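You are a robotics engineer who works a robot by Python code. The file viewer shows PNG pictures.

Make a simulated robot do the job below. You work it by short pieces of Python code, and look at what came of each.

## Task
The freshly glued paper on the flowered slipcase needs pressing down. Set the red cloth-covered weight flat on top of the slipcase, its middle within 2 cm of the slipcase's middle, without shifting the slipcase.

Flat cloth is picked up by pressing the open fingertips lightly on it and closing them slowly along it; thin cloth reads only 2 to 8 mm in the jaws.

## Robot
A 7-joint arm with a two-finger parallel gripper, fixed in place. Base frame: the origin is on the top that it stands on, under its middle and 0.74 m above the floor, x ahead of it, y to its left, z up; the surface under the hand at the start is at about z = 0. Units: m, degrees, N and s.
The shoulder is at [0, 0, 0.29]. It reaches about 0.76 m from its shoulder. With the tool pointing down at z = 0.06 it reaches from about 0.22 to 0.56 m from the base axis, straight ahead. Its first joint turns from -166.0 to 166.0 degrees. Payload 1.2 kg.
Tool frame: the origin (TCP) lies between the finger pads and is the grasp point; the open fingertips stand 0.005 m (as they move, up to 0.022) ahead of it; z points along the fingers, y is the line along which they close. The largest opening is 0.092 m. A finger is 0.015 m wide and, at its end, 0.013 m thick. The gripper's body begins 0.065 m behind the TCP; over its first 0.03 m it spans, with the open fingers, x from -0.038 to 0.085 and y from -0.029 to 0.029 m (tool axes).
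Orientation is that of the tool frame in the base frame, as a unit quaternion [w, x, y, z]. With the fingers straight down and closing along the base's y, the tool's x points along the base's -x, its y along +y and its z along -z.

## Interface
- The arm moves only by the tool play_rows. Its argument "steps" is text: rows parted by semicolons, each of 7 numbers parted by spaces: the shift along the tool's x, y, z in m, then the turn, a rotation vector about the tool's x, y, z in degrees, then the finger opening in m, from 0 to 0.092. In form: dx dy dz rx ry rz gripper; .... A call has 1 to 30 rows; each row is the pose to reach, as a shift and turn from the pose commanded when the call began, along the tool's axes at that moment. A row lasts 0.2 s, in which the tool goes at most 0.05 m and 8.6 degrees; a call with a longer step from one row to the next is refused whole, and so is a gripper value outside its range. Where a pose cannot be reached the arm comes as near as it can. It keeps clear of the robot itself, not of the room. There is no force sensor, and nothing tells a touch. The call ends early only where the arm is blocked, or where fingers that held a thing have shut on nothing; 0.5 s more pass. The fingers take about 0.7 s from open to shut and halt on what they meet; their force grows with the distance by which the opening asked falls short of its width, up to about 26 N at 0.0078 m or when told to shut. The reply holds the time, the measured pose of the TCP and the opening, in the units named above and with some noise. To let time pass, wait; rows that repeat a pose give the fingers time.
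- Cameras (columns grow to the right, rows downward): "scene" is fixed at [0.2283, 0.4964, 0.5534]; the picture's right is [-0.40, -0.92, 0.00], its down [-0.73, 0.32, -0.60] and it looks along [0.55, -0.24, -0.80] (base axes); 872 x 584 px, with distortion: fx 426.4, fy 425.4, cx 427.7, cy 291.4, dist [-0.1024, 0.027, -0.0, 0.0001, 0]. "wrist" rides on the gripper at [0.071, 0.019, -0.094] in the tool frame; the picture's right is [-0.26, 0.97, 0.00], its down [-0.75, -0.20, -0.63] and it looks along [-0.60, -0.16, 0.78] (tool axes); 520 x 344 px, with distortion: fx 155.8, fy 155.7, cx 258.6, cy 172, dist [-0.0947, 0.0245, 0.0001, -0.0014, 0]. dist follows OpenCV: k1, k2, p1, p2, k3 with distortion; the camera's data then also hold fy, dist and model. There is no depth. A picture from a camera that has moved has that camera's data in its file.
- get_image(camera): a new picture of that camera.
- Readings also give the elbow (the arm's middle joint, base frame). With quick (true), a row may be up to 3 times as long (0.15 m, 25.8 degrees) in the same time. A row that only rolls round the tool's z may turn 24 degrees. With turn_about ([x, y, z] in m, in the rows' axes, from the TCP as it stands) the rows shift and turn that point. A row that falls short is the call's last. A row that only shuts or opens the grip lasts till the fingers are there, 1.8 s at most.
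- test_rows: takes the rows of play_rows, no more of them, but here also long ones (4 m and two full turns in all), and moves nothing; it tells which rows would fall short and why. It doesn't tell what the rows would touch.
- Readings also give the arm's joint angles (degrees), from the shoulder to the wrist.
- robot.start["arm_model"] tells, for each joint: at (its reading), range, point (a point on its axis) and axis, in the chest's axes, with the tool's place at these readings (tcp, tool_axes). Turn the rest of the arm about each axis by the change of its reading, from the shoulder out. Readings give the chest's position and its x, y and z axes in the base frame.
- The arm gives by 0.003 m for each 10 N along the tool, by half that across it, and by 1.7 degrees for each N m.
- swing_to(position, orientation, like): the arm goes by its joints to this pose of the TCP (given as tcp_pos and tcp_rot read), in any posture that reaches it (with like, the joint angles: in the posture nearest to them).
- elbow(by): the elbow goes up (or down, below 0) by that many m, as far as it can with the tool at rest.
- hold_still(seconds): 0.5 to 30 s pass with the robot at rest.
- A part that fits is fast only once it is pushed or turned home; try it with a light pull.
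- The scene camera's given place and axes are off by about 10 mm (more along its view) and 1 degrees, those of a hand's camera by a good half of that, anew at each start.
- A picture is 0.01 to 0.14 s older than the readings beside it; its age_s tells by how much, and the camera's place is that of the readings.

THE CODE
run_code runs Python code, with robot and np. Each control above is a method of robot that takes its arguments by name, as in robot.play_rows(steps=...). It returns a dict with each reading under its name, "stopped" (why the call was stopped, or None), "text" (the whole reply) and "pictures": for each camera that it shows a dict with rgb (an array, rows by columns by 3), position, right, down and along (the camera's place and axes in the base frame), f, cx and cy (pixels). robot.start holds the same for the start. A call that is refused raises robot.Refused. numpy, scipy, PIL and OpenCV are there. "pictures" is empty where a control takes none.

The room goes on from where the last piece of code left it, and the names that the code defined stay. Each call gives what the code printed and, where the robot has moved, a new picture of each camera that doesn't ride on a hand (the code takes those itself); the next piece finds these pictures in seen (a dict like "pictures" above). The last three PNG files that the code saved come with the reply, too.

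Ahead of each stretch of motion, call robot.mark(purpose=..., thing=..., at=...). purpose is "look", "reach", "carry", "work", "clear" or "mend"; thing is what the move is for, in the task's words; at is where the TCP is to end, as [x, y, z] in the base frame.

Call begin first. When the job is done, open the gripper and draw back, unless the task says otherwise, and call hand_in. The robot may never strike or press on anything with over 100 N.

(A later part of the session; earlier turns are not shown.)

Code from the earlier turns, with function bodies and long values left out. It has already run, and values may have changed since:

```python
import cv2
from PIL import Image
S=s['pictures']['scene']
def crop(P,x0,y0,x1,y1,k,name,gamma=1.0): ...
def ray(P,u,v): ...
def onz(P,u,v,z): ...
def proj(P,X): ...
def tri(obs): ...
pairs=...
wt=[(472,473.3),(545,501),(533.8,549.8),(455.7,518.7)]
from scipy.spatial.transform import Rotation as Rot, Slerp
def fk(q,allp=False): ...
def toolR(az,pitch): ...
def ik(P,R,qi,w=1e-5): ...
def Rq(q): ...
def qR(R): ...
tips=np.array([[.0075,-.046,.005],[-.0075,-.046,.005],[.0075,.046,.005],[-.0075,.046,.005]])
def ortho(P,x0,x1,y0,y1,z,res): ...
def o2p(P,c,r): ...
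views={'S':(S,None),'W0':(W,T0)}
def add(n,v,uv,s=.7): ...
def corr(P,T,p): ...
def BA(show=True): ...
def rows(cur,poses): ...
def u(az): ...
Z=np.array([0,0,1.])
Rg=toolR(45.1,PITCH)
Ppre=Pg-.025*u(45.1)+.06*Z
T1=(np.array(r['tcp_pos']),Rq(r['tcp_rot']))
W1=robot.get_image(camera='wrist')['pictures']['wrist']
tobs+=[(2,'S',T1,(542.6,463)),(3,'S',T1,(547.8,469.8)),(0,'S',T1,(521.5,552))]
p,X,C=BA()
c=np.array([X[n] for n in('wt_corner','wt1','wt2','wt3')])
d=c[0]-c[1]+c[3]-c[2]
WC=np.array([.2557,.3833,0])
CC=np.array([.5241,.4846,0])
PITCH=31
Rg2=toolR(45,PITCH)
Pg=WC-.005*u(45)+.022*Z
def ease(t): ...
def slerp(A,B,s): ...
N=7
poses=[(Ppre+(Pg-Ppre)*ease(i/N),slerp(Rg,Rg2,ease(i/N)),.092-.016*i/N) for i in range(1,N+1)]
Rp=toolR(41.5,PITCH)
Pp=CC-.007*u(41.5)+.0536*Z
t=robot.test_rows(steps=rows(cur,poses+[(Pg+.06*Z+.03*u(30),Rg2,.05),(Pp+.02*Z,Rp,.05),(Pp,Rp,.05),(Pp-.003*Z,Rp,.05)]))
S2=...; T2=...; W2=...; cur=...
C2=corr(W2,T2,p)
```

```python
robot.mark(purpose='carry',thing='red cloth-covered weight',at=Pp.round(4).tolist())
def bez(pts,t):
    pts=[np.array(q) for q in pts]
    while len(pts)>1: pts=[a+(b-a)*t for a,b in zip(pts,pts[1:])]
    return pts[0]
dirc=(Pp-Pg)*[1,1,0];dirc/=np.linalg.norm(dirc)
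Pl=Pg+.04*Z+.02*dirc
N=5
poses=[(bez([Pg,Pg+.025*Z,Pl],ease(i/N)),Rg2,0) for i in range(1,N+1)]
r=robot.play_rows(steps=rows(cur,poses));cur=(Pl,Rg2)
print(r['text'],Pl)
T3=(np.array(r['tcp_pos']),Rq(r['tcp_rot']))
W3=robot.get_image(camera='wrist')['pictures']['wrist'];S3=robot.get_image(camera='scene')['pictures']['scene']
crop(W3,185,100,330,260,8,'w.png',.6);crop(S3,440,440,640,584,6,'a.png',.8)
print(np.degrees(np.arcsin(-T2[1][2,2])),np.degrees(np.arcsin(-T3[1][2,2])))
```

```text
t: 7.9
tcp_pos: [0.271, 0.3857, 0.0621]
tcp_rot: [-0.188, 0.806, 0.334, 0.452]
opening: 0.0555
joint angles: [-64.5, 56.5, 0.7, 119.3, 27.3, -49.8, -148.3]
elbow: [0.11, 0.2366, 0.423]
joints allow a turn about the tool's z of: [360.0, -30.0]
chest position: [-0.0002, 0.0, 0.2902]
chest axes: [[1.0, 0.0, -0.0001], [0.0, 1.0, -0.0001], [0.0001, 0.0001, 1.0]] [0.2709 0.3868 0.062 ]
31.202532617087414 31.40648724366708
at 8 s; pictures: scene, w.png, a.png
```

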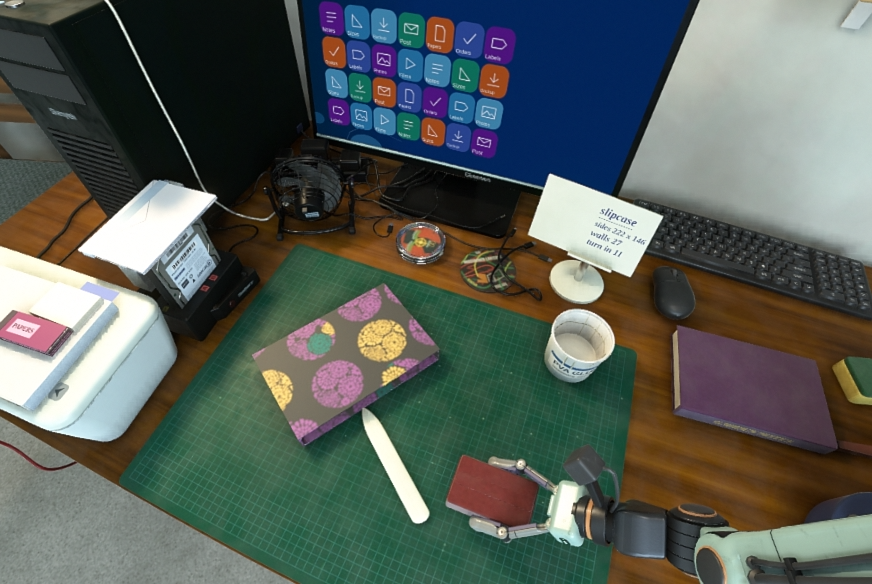

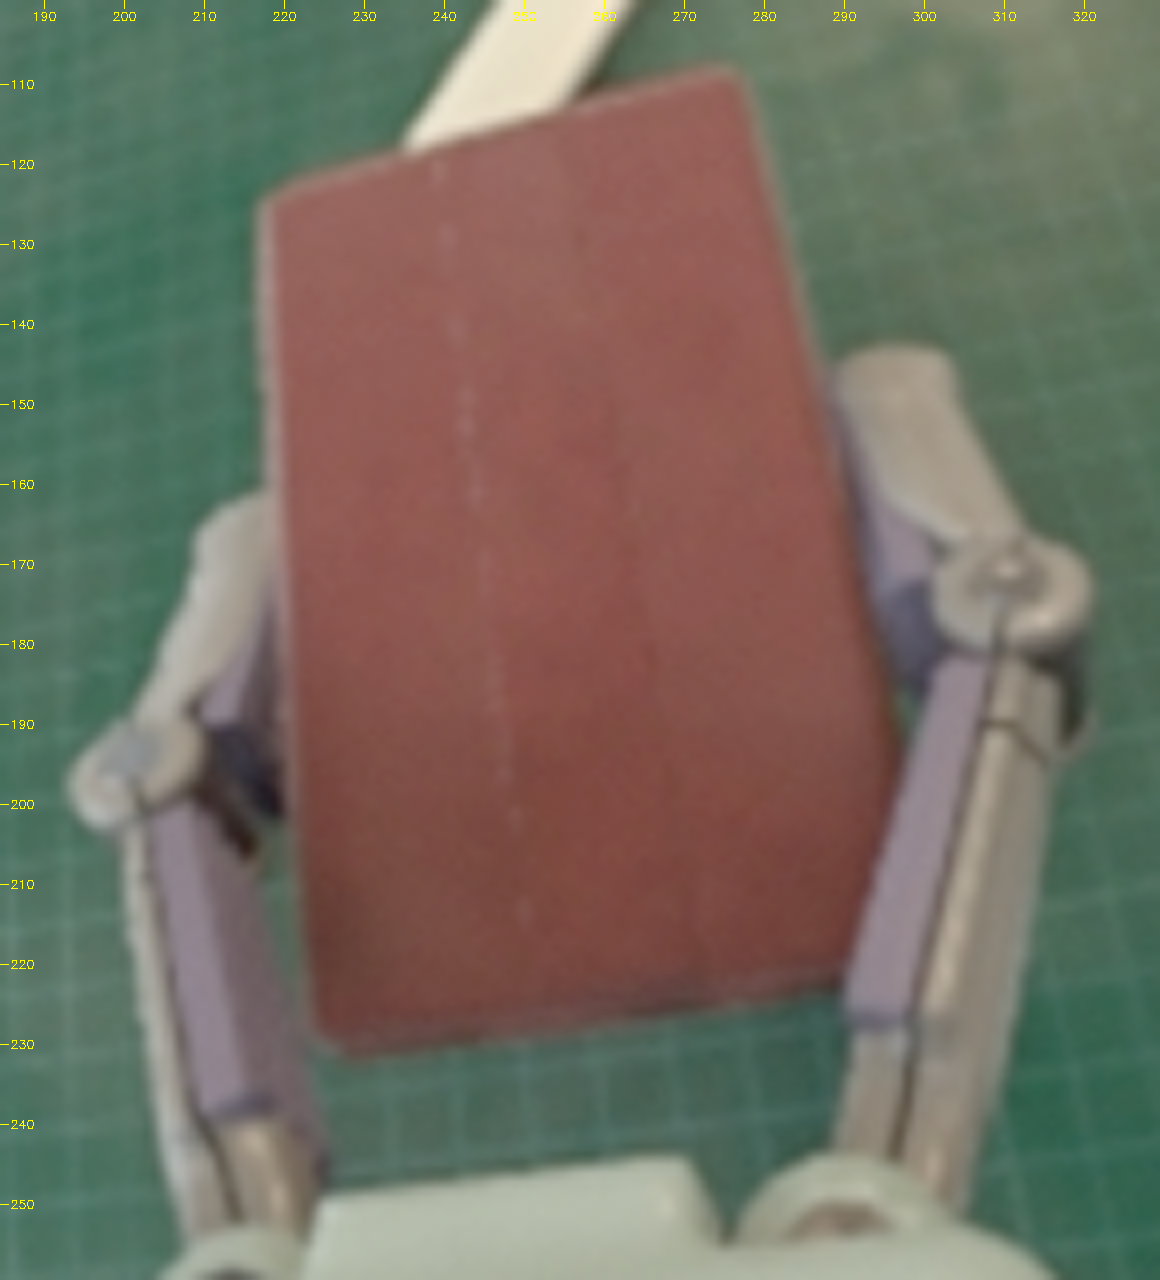

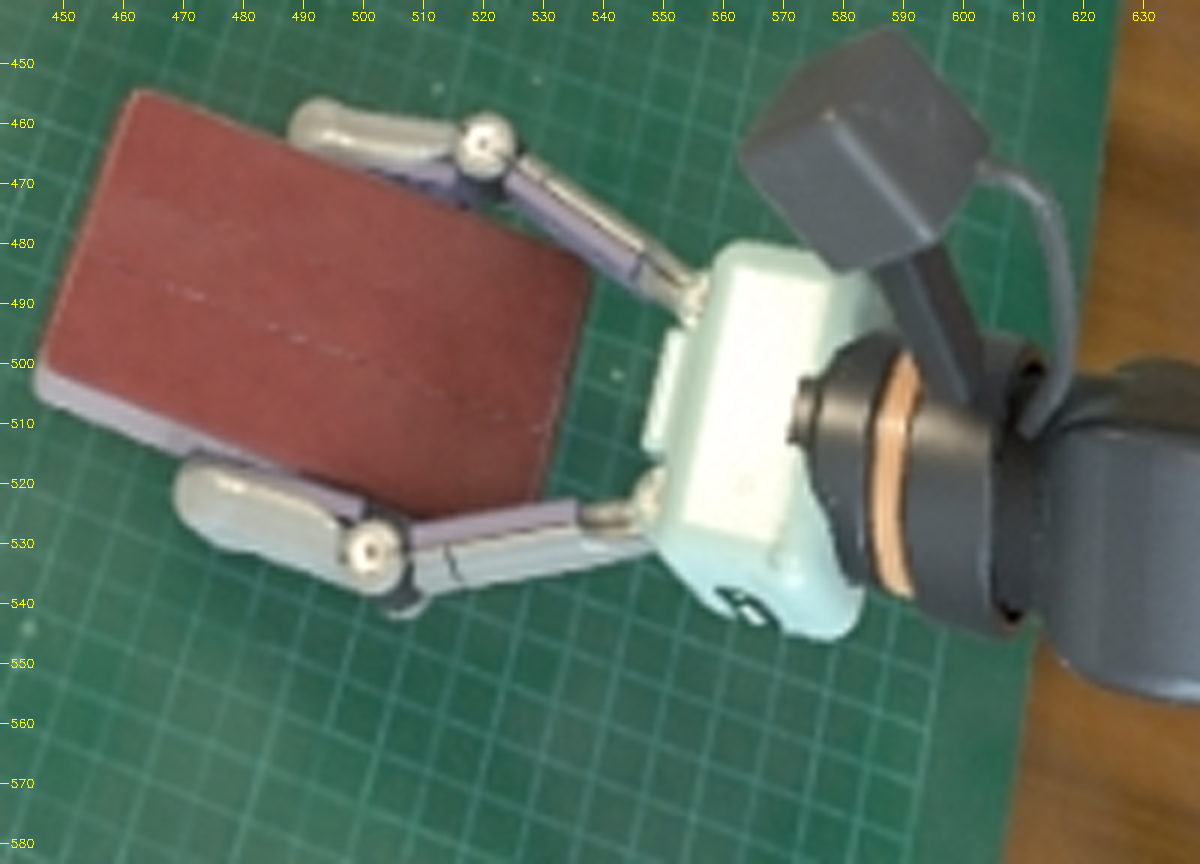

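```python
Ph=Pp+.016*Z
N=14
poses=[(bez([Pl,Pl+.04*dirc+.04*Z,Ph-.03*dirc+.035*Z,Ph],.5*ease(i/N)+.5*i/N),slerp(Rg2,Rp,ease(min(1,1.4*i/N))),0) for i in range(1,N+1)]
print(np.array([q[0] for q in poses]))
t=robot.test_rows(steps=rows(cur,poses+[(Pp,Rp,0)]));print(t['text'])
if 'would fall short' not in t['text']:
    r=robot.play_rows(steps=rows(cur,poses));cur=(Ph,Rp)
    print(r['text'],Ph,qR(Rp))
    T4=(np.array(r['tcp_pos']),Rq(r['tcp_rot']))
    W4=robot.get_image(camera='wrist')['pictures']['wrist'];S4=robot.get_image(camera='scene')['pictures']['scene']
    crop(W4,0,0,520,344,3,'w.png');crop(S4,235,270,455,460,6,'a.png',.8)
    print('weight normal',T4[1]@T2[1].T@Z)
```

```text
[[0.2765 0.3889 0.067 ]
 [0.286  0.3925 0.0728]
 [0.3002 0.3978 0.0788]
 [0.3193 0.405  0.0845]
 [0.3429 0.4138 0.0891]
 [0.3698 0.424  0.0924]
 [0.3984 0.4347 0.0939]
 [0.4268 0.4454 0.0937]
 [0.453  0.4552 0.0918]
 [0.4756 0.4637 0.0884]
 [0.4934 0.4704 0.0839]
 [0.5062 0.4752 0.0789]
 [0.5144 0.4783 0.0739]
 [0.5189 0.48   0.0696]]
every row is in reach
t: 11.8
tcp_pos: [0.5179, 0.4804, 0.0708]
tcp_rot: [-0.174, 0.815, 0.308, 0.459]
opening: 0.0555
joint angles: [-50.8, 87.5, -30.2, 34.7, -9.3, -0.9, -150.3]
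elbow: [0.1952, 0.2171, 0.2757]
joints allow a turn about the tool's z of: [360.0, -130.0]
chest position: [-0.0002, 0.0, 0.2902]
chest axes: [[1.0, 0.0, -0.0002], [0.0, 1.0, -0.0002], [0.0002, 0.0002, 1.0]] [0.5189 0.48   0.0696] [-0.174461254243588, 0.8139002562241727, 0.3083592229417715, 0.46048260913168815]
weight normal [-0.0011  0.0013  1.    ]
at 12 s; pictures: scene, w.png, a.png
```

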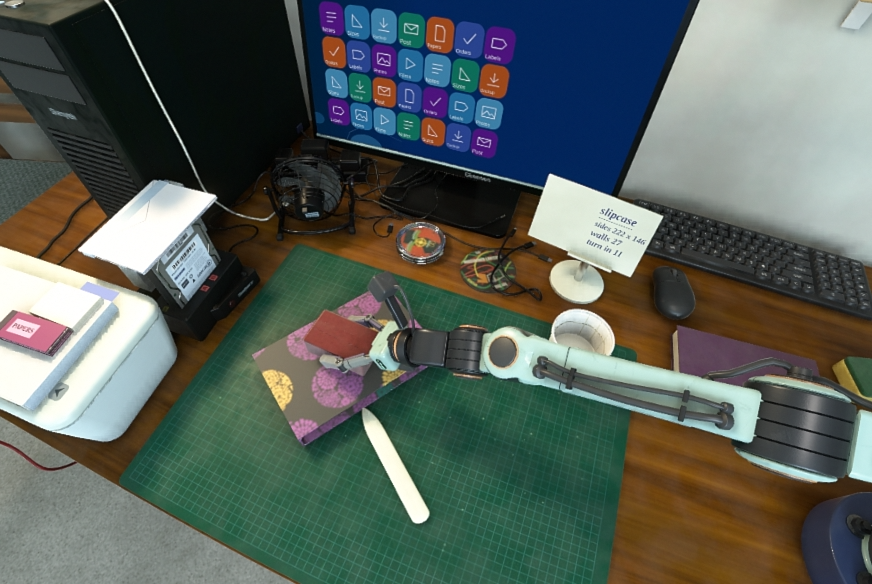

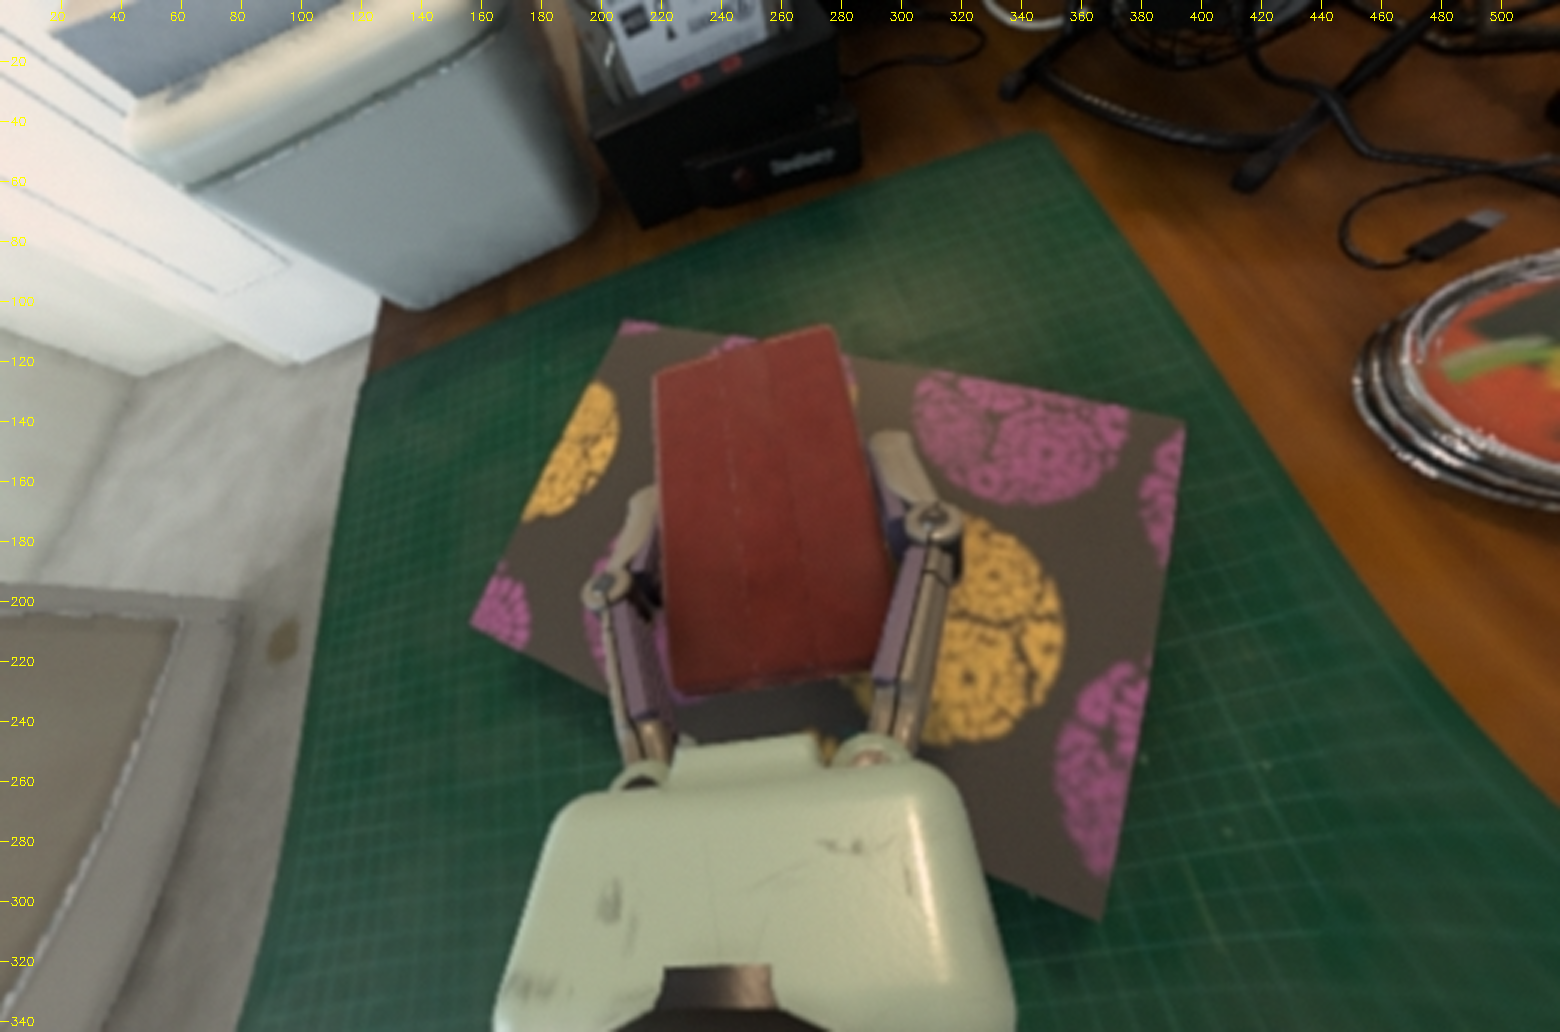

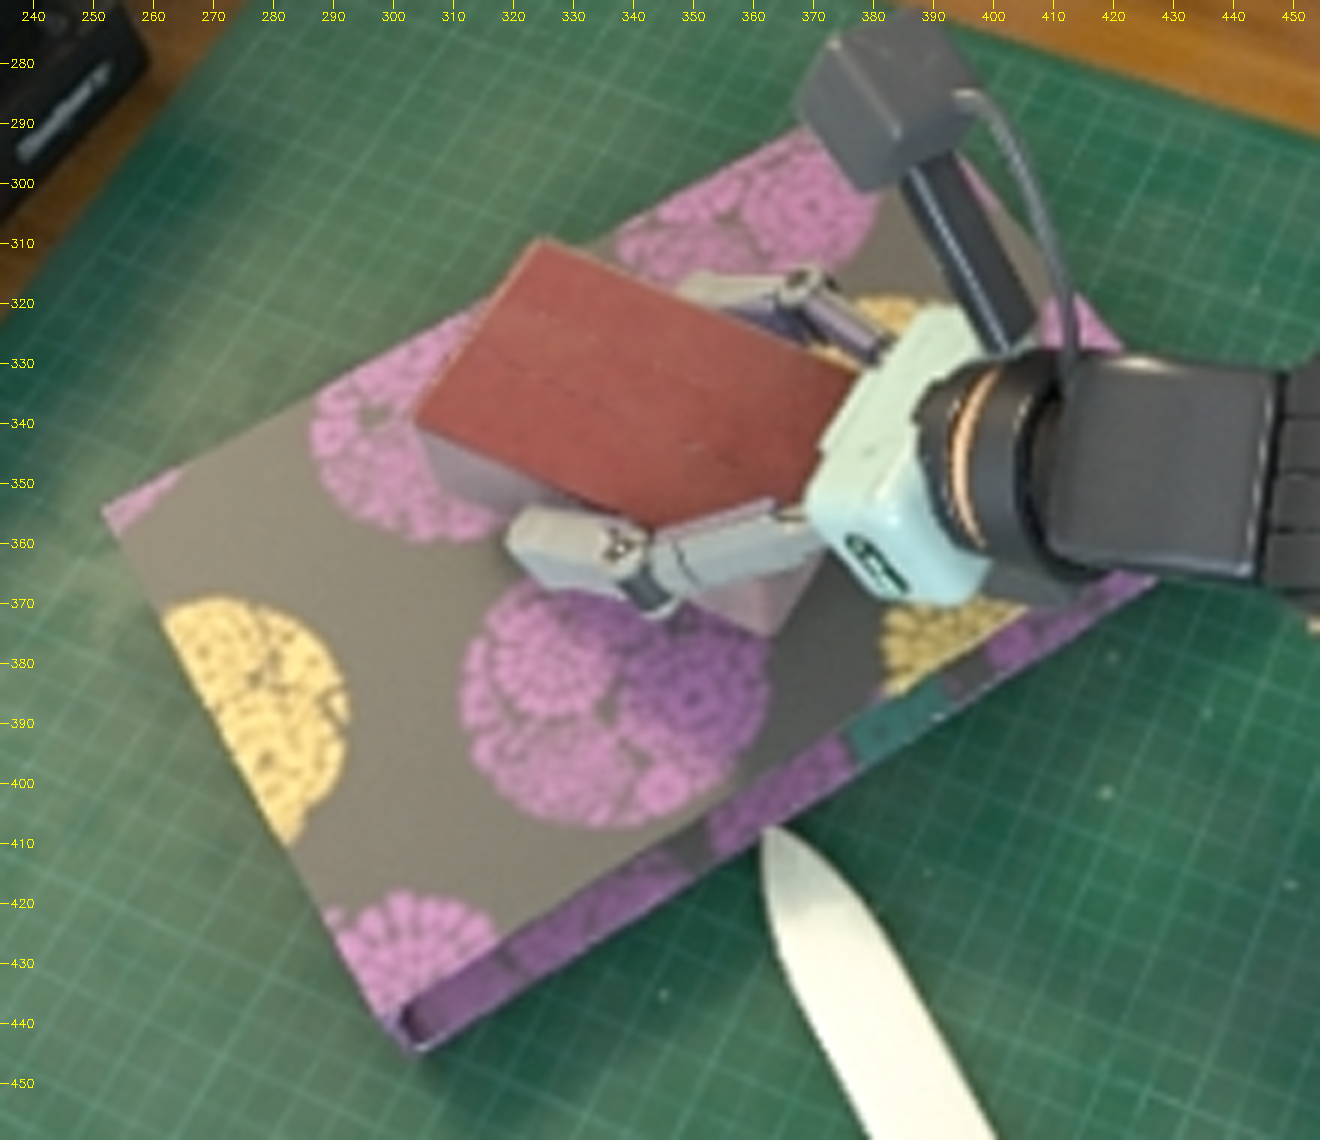

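```python
views['W4']=(W4,T4)
for n,b in [('case_A',(623,320)),('case_B',(1187,422)),('case_C',(1102,921)),('case_D',(470,623)),('ydot',(970,679))]:
    add(n,'W4',(b[0]/3-.5,b[1]/3-.5))
for n,a,b in [('h0',(324.7,308.5),(277,107)),('h3',(302.5,338.5),(216.5,123.5))]:
    add(n,'S',a);add(n,'W4',b)
p,X,C=BA()
woff=T2[1].T@(np.array([.2565,.3832,.001])-T2[0])
print('weight bottom centre',T4[0]+T4[1]@woff)
```

```text
scene [-0.0109  0.0022  0.0118] [-0.3554  0.5018  0.0859] wrist [ 0.0027  0.0029 -0.0007] [-0.285  -0.2584  0.0756] mat [-0.0001  0.0002 -0.0014] rms 0.4674762632665652
case_A [0.5739 0.6114 0.0313] [0.5, 0.7, 0.1]
case_B [0.6222 0.3916 0.0311] [0.5, 0.7, 0.1]
case_C [0.4786 0.36   0.0311] [0.9, 1.7, 0.2, 0.1]
case_D [0.4301 0.579  0.0313] [1.2, 0.0, 0.4, 0.7]
caseC_bot [0.4782 0.3613 0.001 ] [0.2, 0.2, 0.3]
caseD_bot [0.43   0.5789 0.0016] [0.6, 0.2, 0.6]
foldertip [0.45   0.4882 0.0044] [0.1, 0.0, 0.1]
teal [0.5542 0.5163 0.0312] [0.2, 0.4]
yellow [0.524  0.4313 0.0312] [0.2, 0.4]
wt_corner [0.3073 0.396  0.0319] [0.7, 0.7, 0.3]
m_c1 [ 0.366   0.0757 -0.0001] [0.7, 0.8]
m_c2 [ 0.7951  0.4984 -0.0001] [0.3, 0.6]
fend [0.2848 0.4701 0.0029] [0.2, 0.2]
m_s1 [ 0.3259  0.294  -0.0002] [1.6, 0.9]
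m_s2 [ 0.3158  0.1473 -0.    ] [0.2, 0.2]
stand [ 0.5207  0.0822 -0.0007] [0.1, 0.1]
m_loop [ 0.5238  0.1624 -0.0001] [0.2, 0.2]
m_coaster [ 0.6018  0.2108 -0.0001] [0.3, 0.3]
dock [ 0.6561  0.6879 -0.0034] [0.2, 0.2]
book1 [ 0.3724 -0.0033  0.0164] [0.2, 0.2]
card0 [0.6058 0.1288 0.1775] [0.2, 0.2]
card1 [0.4724 0.0292 0.1748] [0.2, 0.3]
card2 [0.4548 0.0527 0.0708] [0.3, 0.5]
card3 [0.5893 0.1555 0.0756] [0.3, 0.6]
wt1 [0.243  0.3318 0.0308] [0.0, 0.0]
wt2 [0.2038 0.3712 0.0336] [0.1, 0.1]
wt3 [0.2687 0.4358 0.0315] [0.2, 0.3]
ydot [0.5144 0.4157 0.0318] [0.3, 0.1, 0.1]
h0 [0.5746 0.4926 0.0798] [0.2, 0.1]
h3 [0.5393 0.5327 0.0801] [0.0, 0.0]
case [0.5262 0.4855 0.0312] 0.7159696044800948 42.69575523565668 [0.1474, 0.2251, 0.147, 0.2242]
weight bottom centre [0.5218 0.4836 0.0488]
at 12 s; pictures: none, as the robot has not moved
```

```python
Pd=Ph+np.array([.0025,.001,-.0175])
N=6
poses=[(Ph+(Pd-Ph)*[ease(min(1,2*i/N)),ease(min(1,2*i/N)),ease(i/N)],Rp,0) for i in range(1,N+1)]
t=robot.test_rows(steps=rows(cur,poses));print(t['text'])
if 'would fall short' not in t['text']:
    robot.mark(purpose='carry',thing='red cloth-covered weight',at=Pd.round(4).tolist())
    r=robot.play_rows(steps=rows(cur,poses));cur=(Pd,Rp)
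    print(r['text'],Pd)
    T5=(np.array(r['tcp_pos']),Rq(r['tcp_rot']))
    W5=robot.get_image(camera='wrist')['pictures']['wrist'];S5=robot.get_image(camera='scene')['pictures']['scene']
    crop(W5,0,0,520,344,3,'w.png');crop(S5,235,270,455,460,6,'a.png',.8)
    print('weight normal',T5[1]@T2[1].T@Z)
```

```text
every row is in reach
t: 13.5
tcp_pos: [0.5234, 0.4813, 0.0551]
tcp_rot: [-0.174, 0.815, 0.309, 0.458]
opening: 0.0555
joint angles: [-48.5, 92.9, -29.9, 25.2, -8.6, 2.7, -149.7]
elbow: [0.2013, 0.2071, 0.2518]
joints allow a turn about the tool's z of: [360.0, -130.0]
chest position: [-0.0002, 0.0, 0.2902]
chest axes: [[1.0, 0.0, -0.0001], [0.0, 1.0, -0.0001], [0.0001, 0.0001, 1.0]] [0.5214 0.481  0.0521]
weight normal [0.0002 0.0029 1.    ]
at 14 s; pictures: scene, w.png, a.png
```

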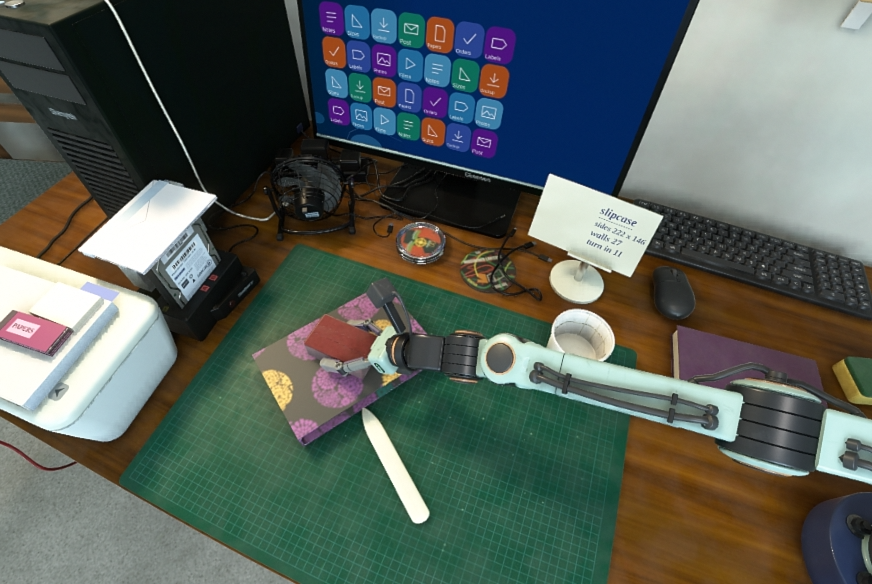

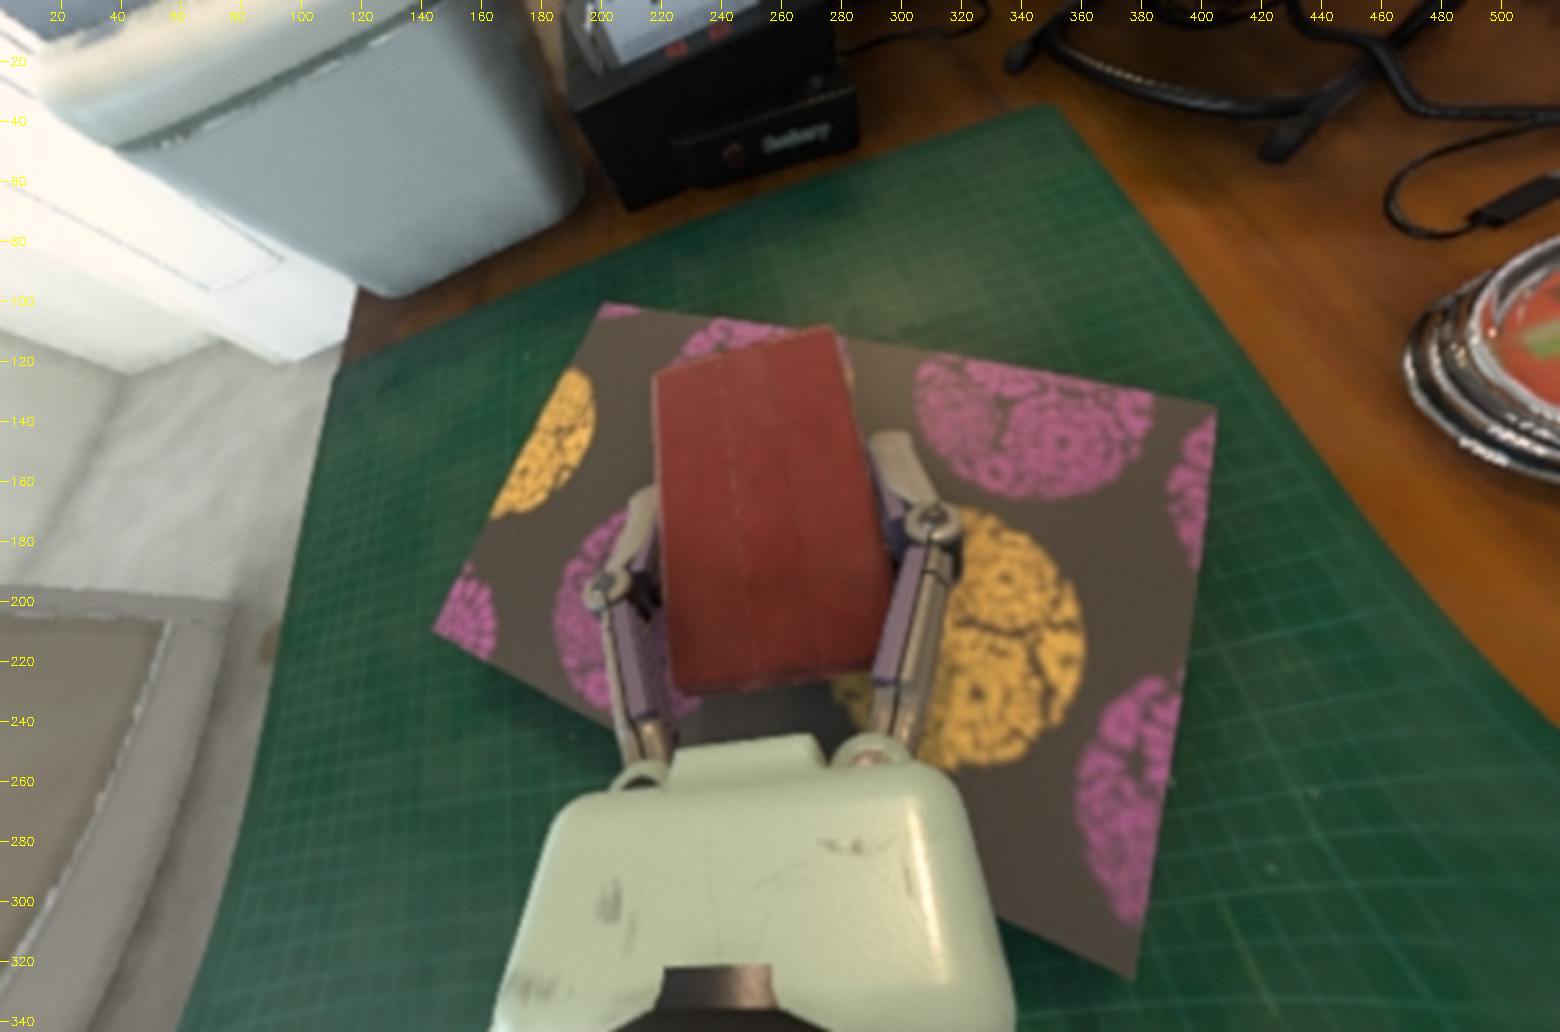

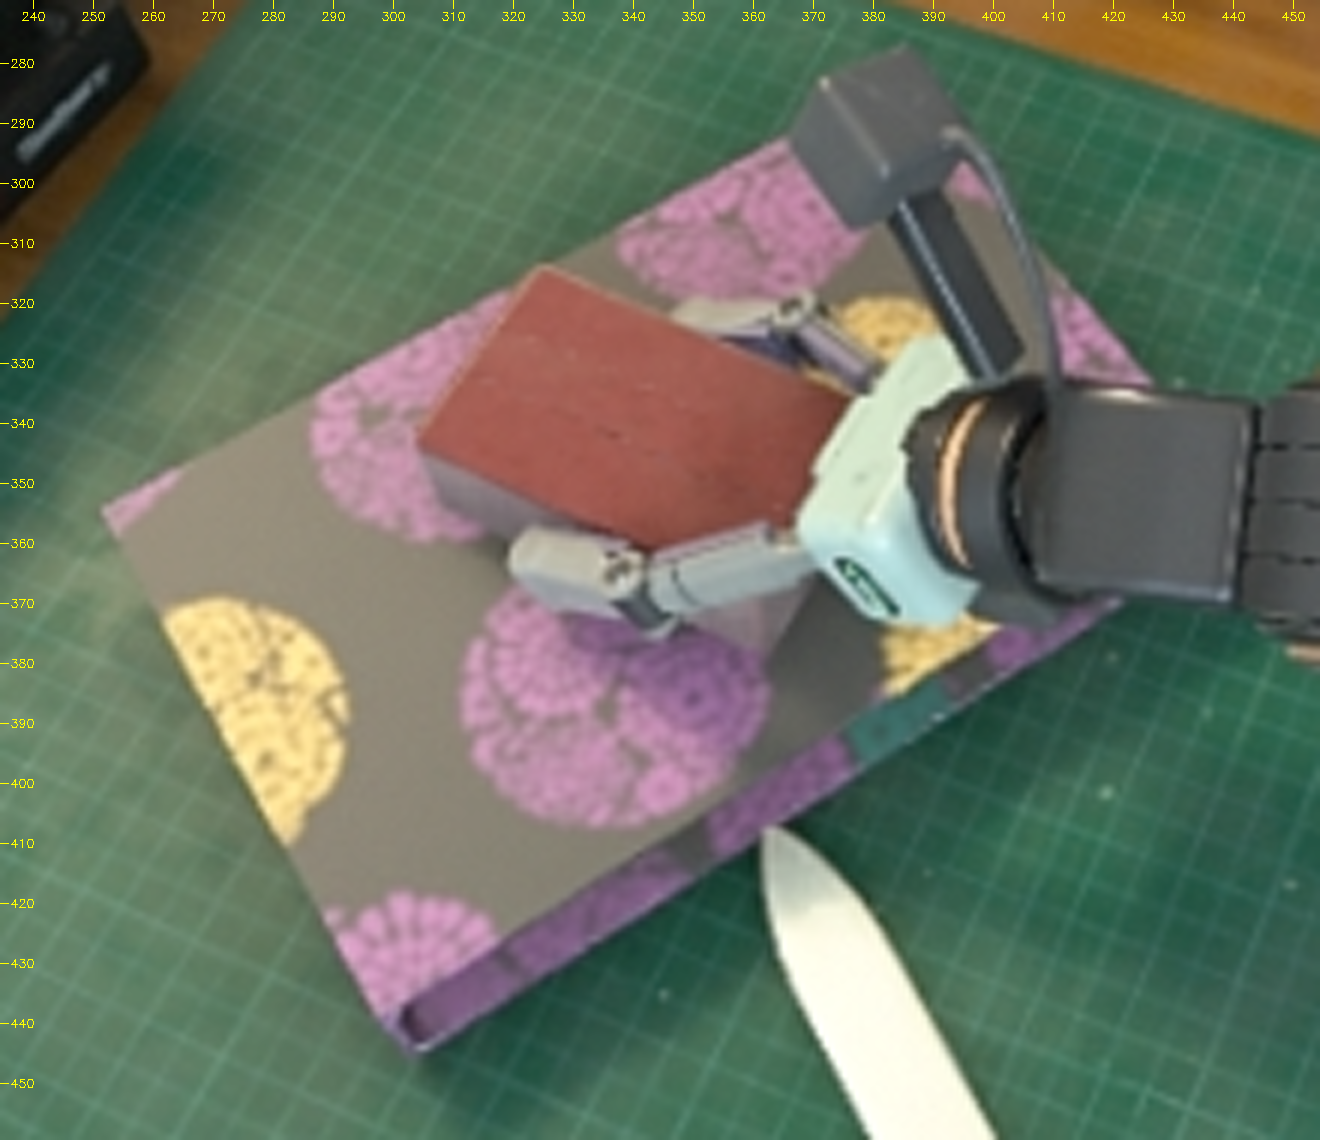

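```python
Pe=Pd-.12*u(41.5)+.10*Z
N=8
poses=[(Pd,Rp,.082)]+[(bez([Pd,Pd-.035*u(41.5)+.055*Z,Pe],ease(i/N)),Rp,.092) for i in range(1,N+1)]
t=robot.test_rows(steps=rows(cur,poses));print(t['text'])
if 'would fall short' not in t['text']:
    robot.mark(purpose='clear',thing='red cloth-covered weight',at=Pe.round(4).tolist())
    r=robot.play_rows(steps=rows(cur,poses));cur=(Pe,Rp)
    print(r['text'])
    T6=(np.array(r['tcp_pos']),Rq(r['tcp_rot']))
    W6=robot.get_image(camera='wrist')['pictures']['wrist'];S6=robot.get_image(camera='scene')['pictures']['scene']
    crop(W6,180,60,380,210,7,'w.png',.8);crop(S6,235,270,455,460,6,'a.png',.8)
```

```text
every row is in reach
t: 16.7
tcp_pos: [0.4319, 0.4033, 0.1534]
tcp_rot: [-0.175, 0.814, 0.308, 0.461]
opening: 0.092
joint angles: [-66.2, 55.1, -35.2, 94.3, -13.2, -24.4, -159.6]
elbow: [0.1201, 0.2209, 0.437]
joints allow a turn about the tool's z of: [360.0, -20.0]
chest position: [-0.0002, 0.0, 0.2902]
chest axes: [[1.0, 0.0, 0.0], [0.0, 1.0, 0.0], [0.0, 0.0, 1.0]]
at 17 s; pictures: scene, w.png, a.png
```

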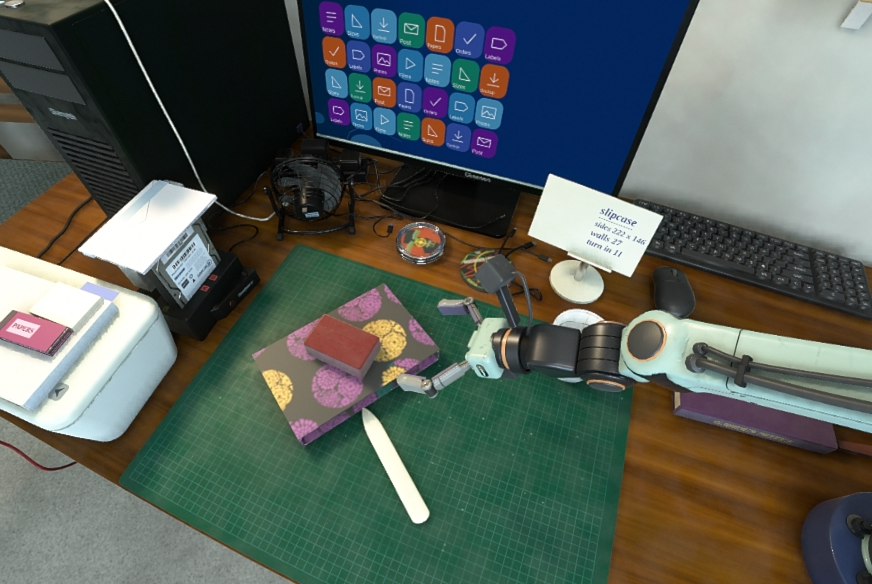

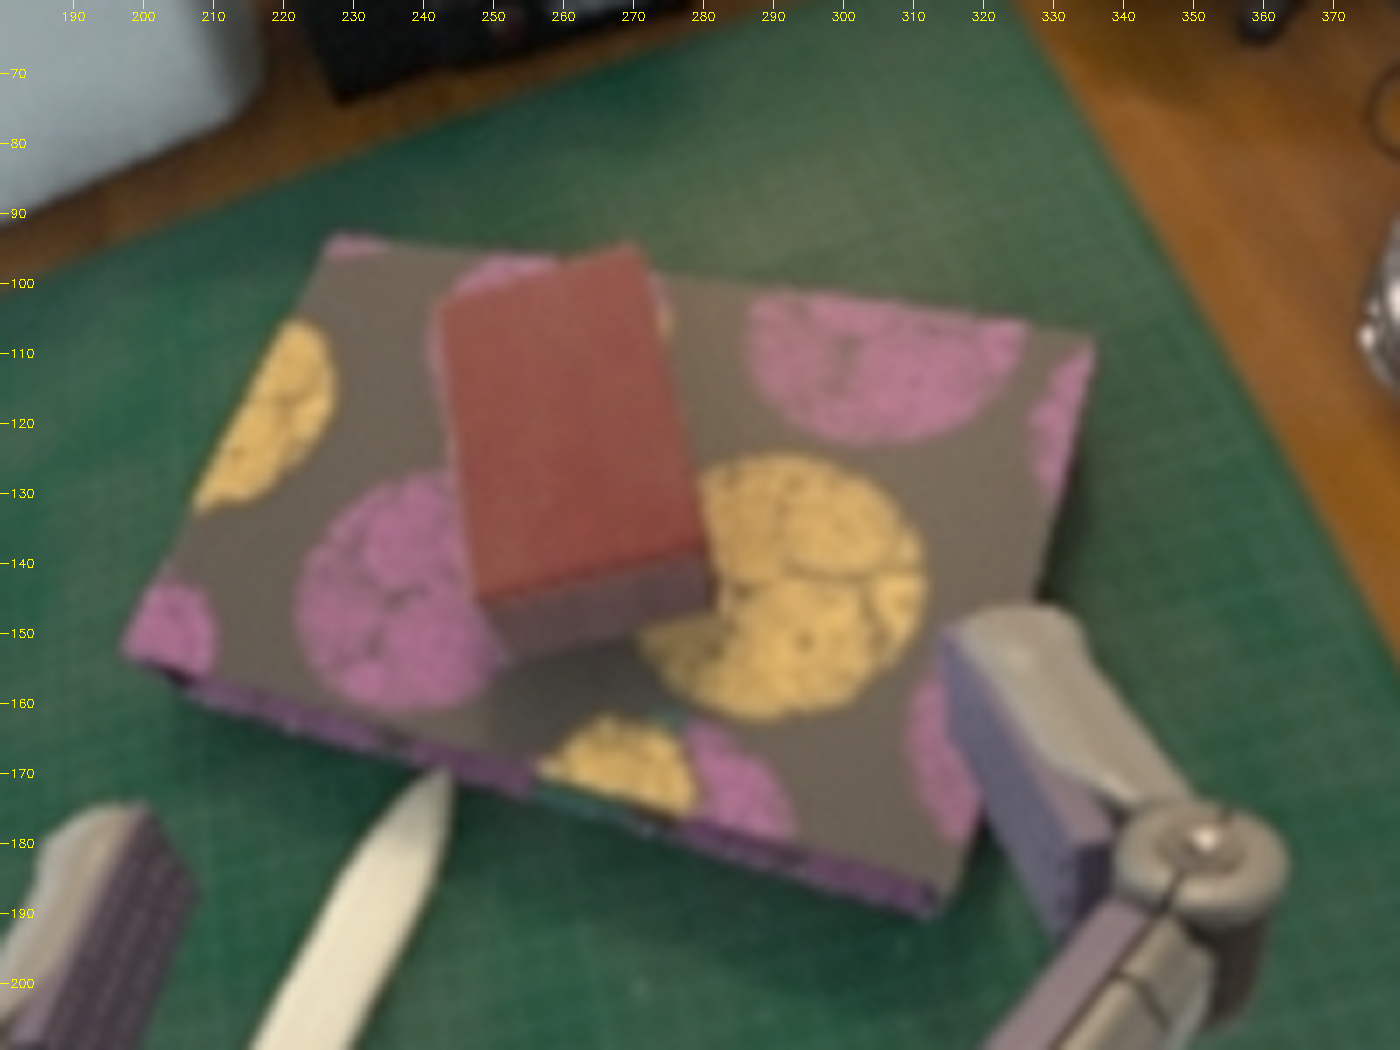

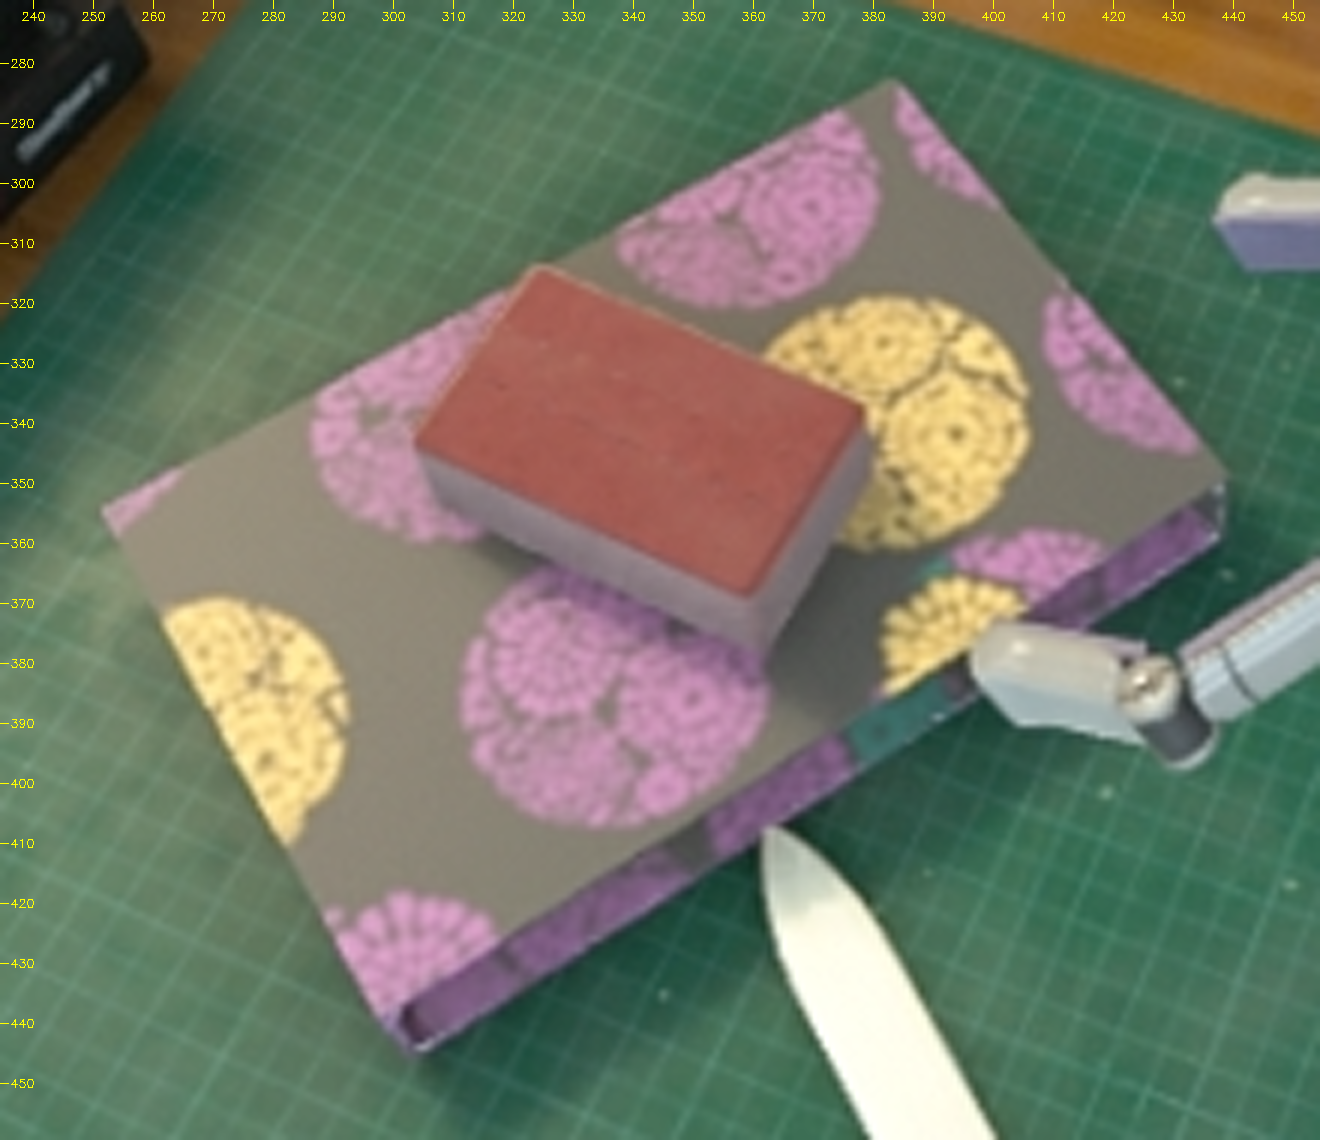

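```python
C6=corr(W6,T6,p)
a=[(324.3,313),(379,337),(359.7,369.5),(303.2,343)];b=[(270.3,94),(280.6,137.5),(247,146),(241.5,102.5)]
c=np.array([onz(C['S'],*q,.064) for q in a]);c2=np.array([onz(C6,*q,.064) for q in b])
m=np.mean([onz(C['S'],*pairs['case_'+k][0],.032) for k in 'ABCD'],0)
print(c.mean(0)-m,c2.mean(0)-m)
g=lambda P:cv2.cvtColor(P['rgb'],cv2.COLOR_RGB2GRAY).astype(np.float32)
print('case shift px',cv2.phaseCorrelate(g(S)[365:449,250:310],g(S6)[365:449,250:310]))
Image.fromarray(np.clip(3*np.abs(g(S)-g(S6)),0,255).astype(np.uint8)).save('d.png')
```

```text
[0.0011 0.0003 0.032 ] [0.001 0.    0.032]
case shift px ((-0.013000578880408398, 0.007478012573471915), 0.9800248495737711)
at 17 s; pictures: d.png
```

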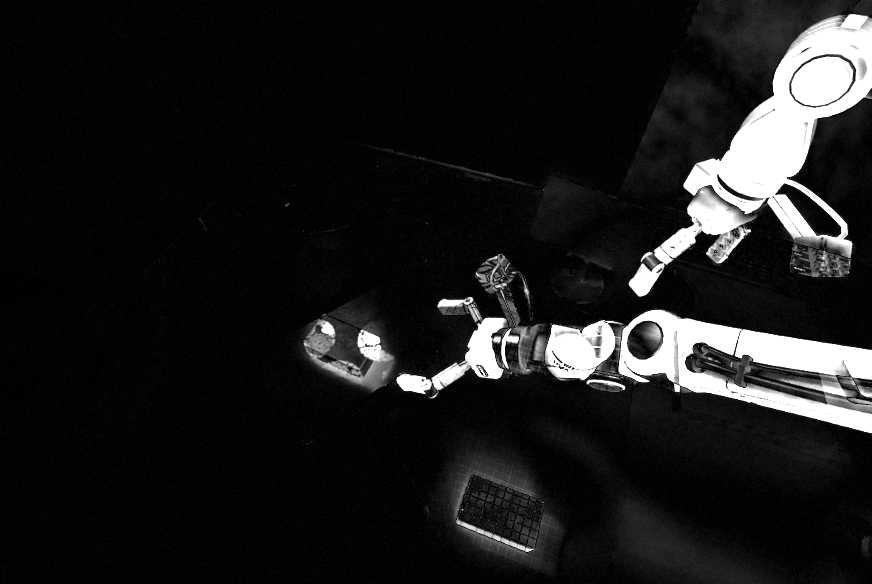

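Request:
hand_in()

```text
Handed in.
```

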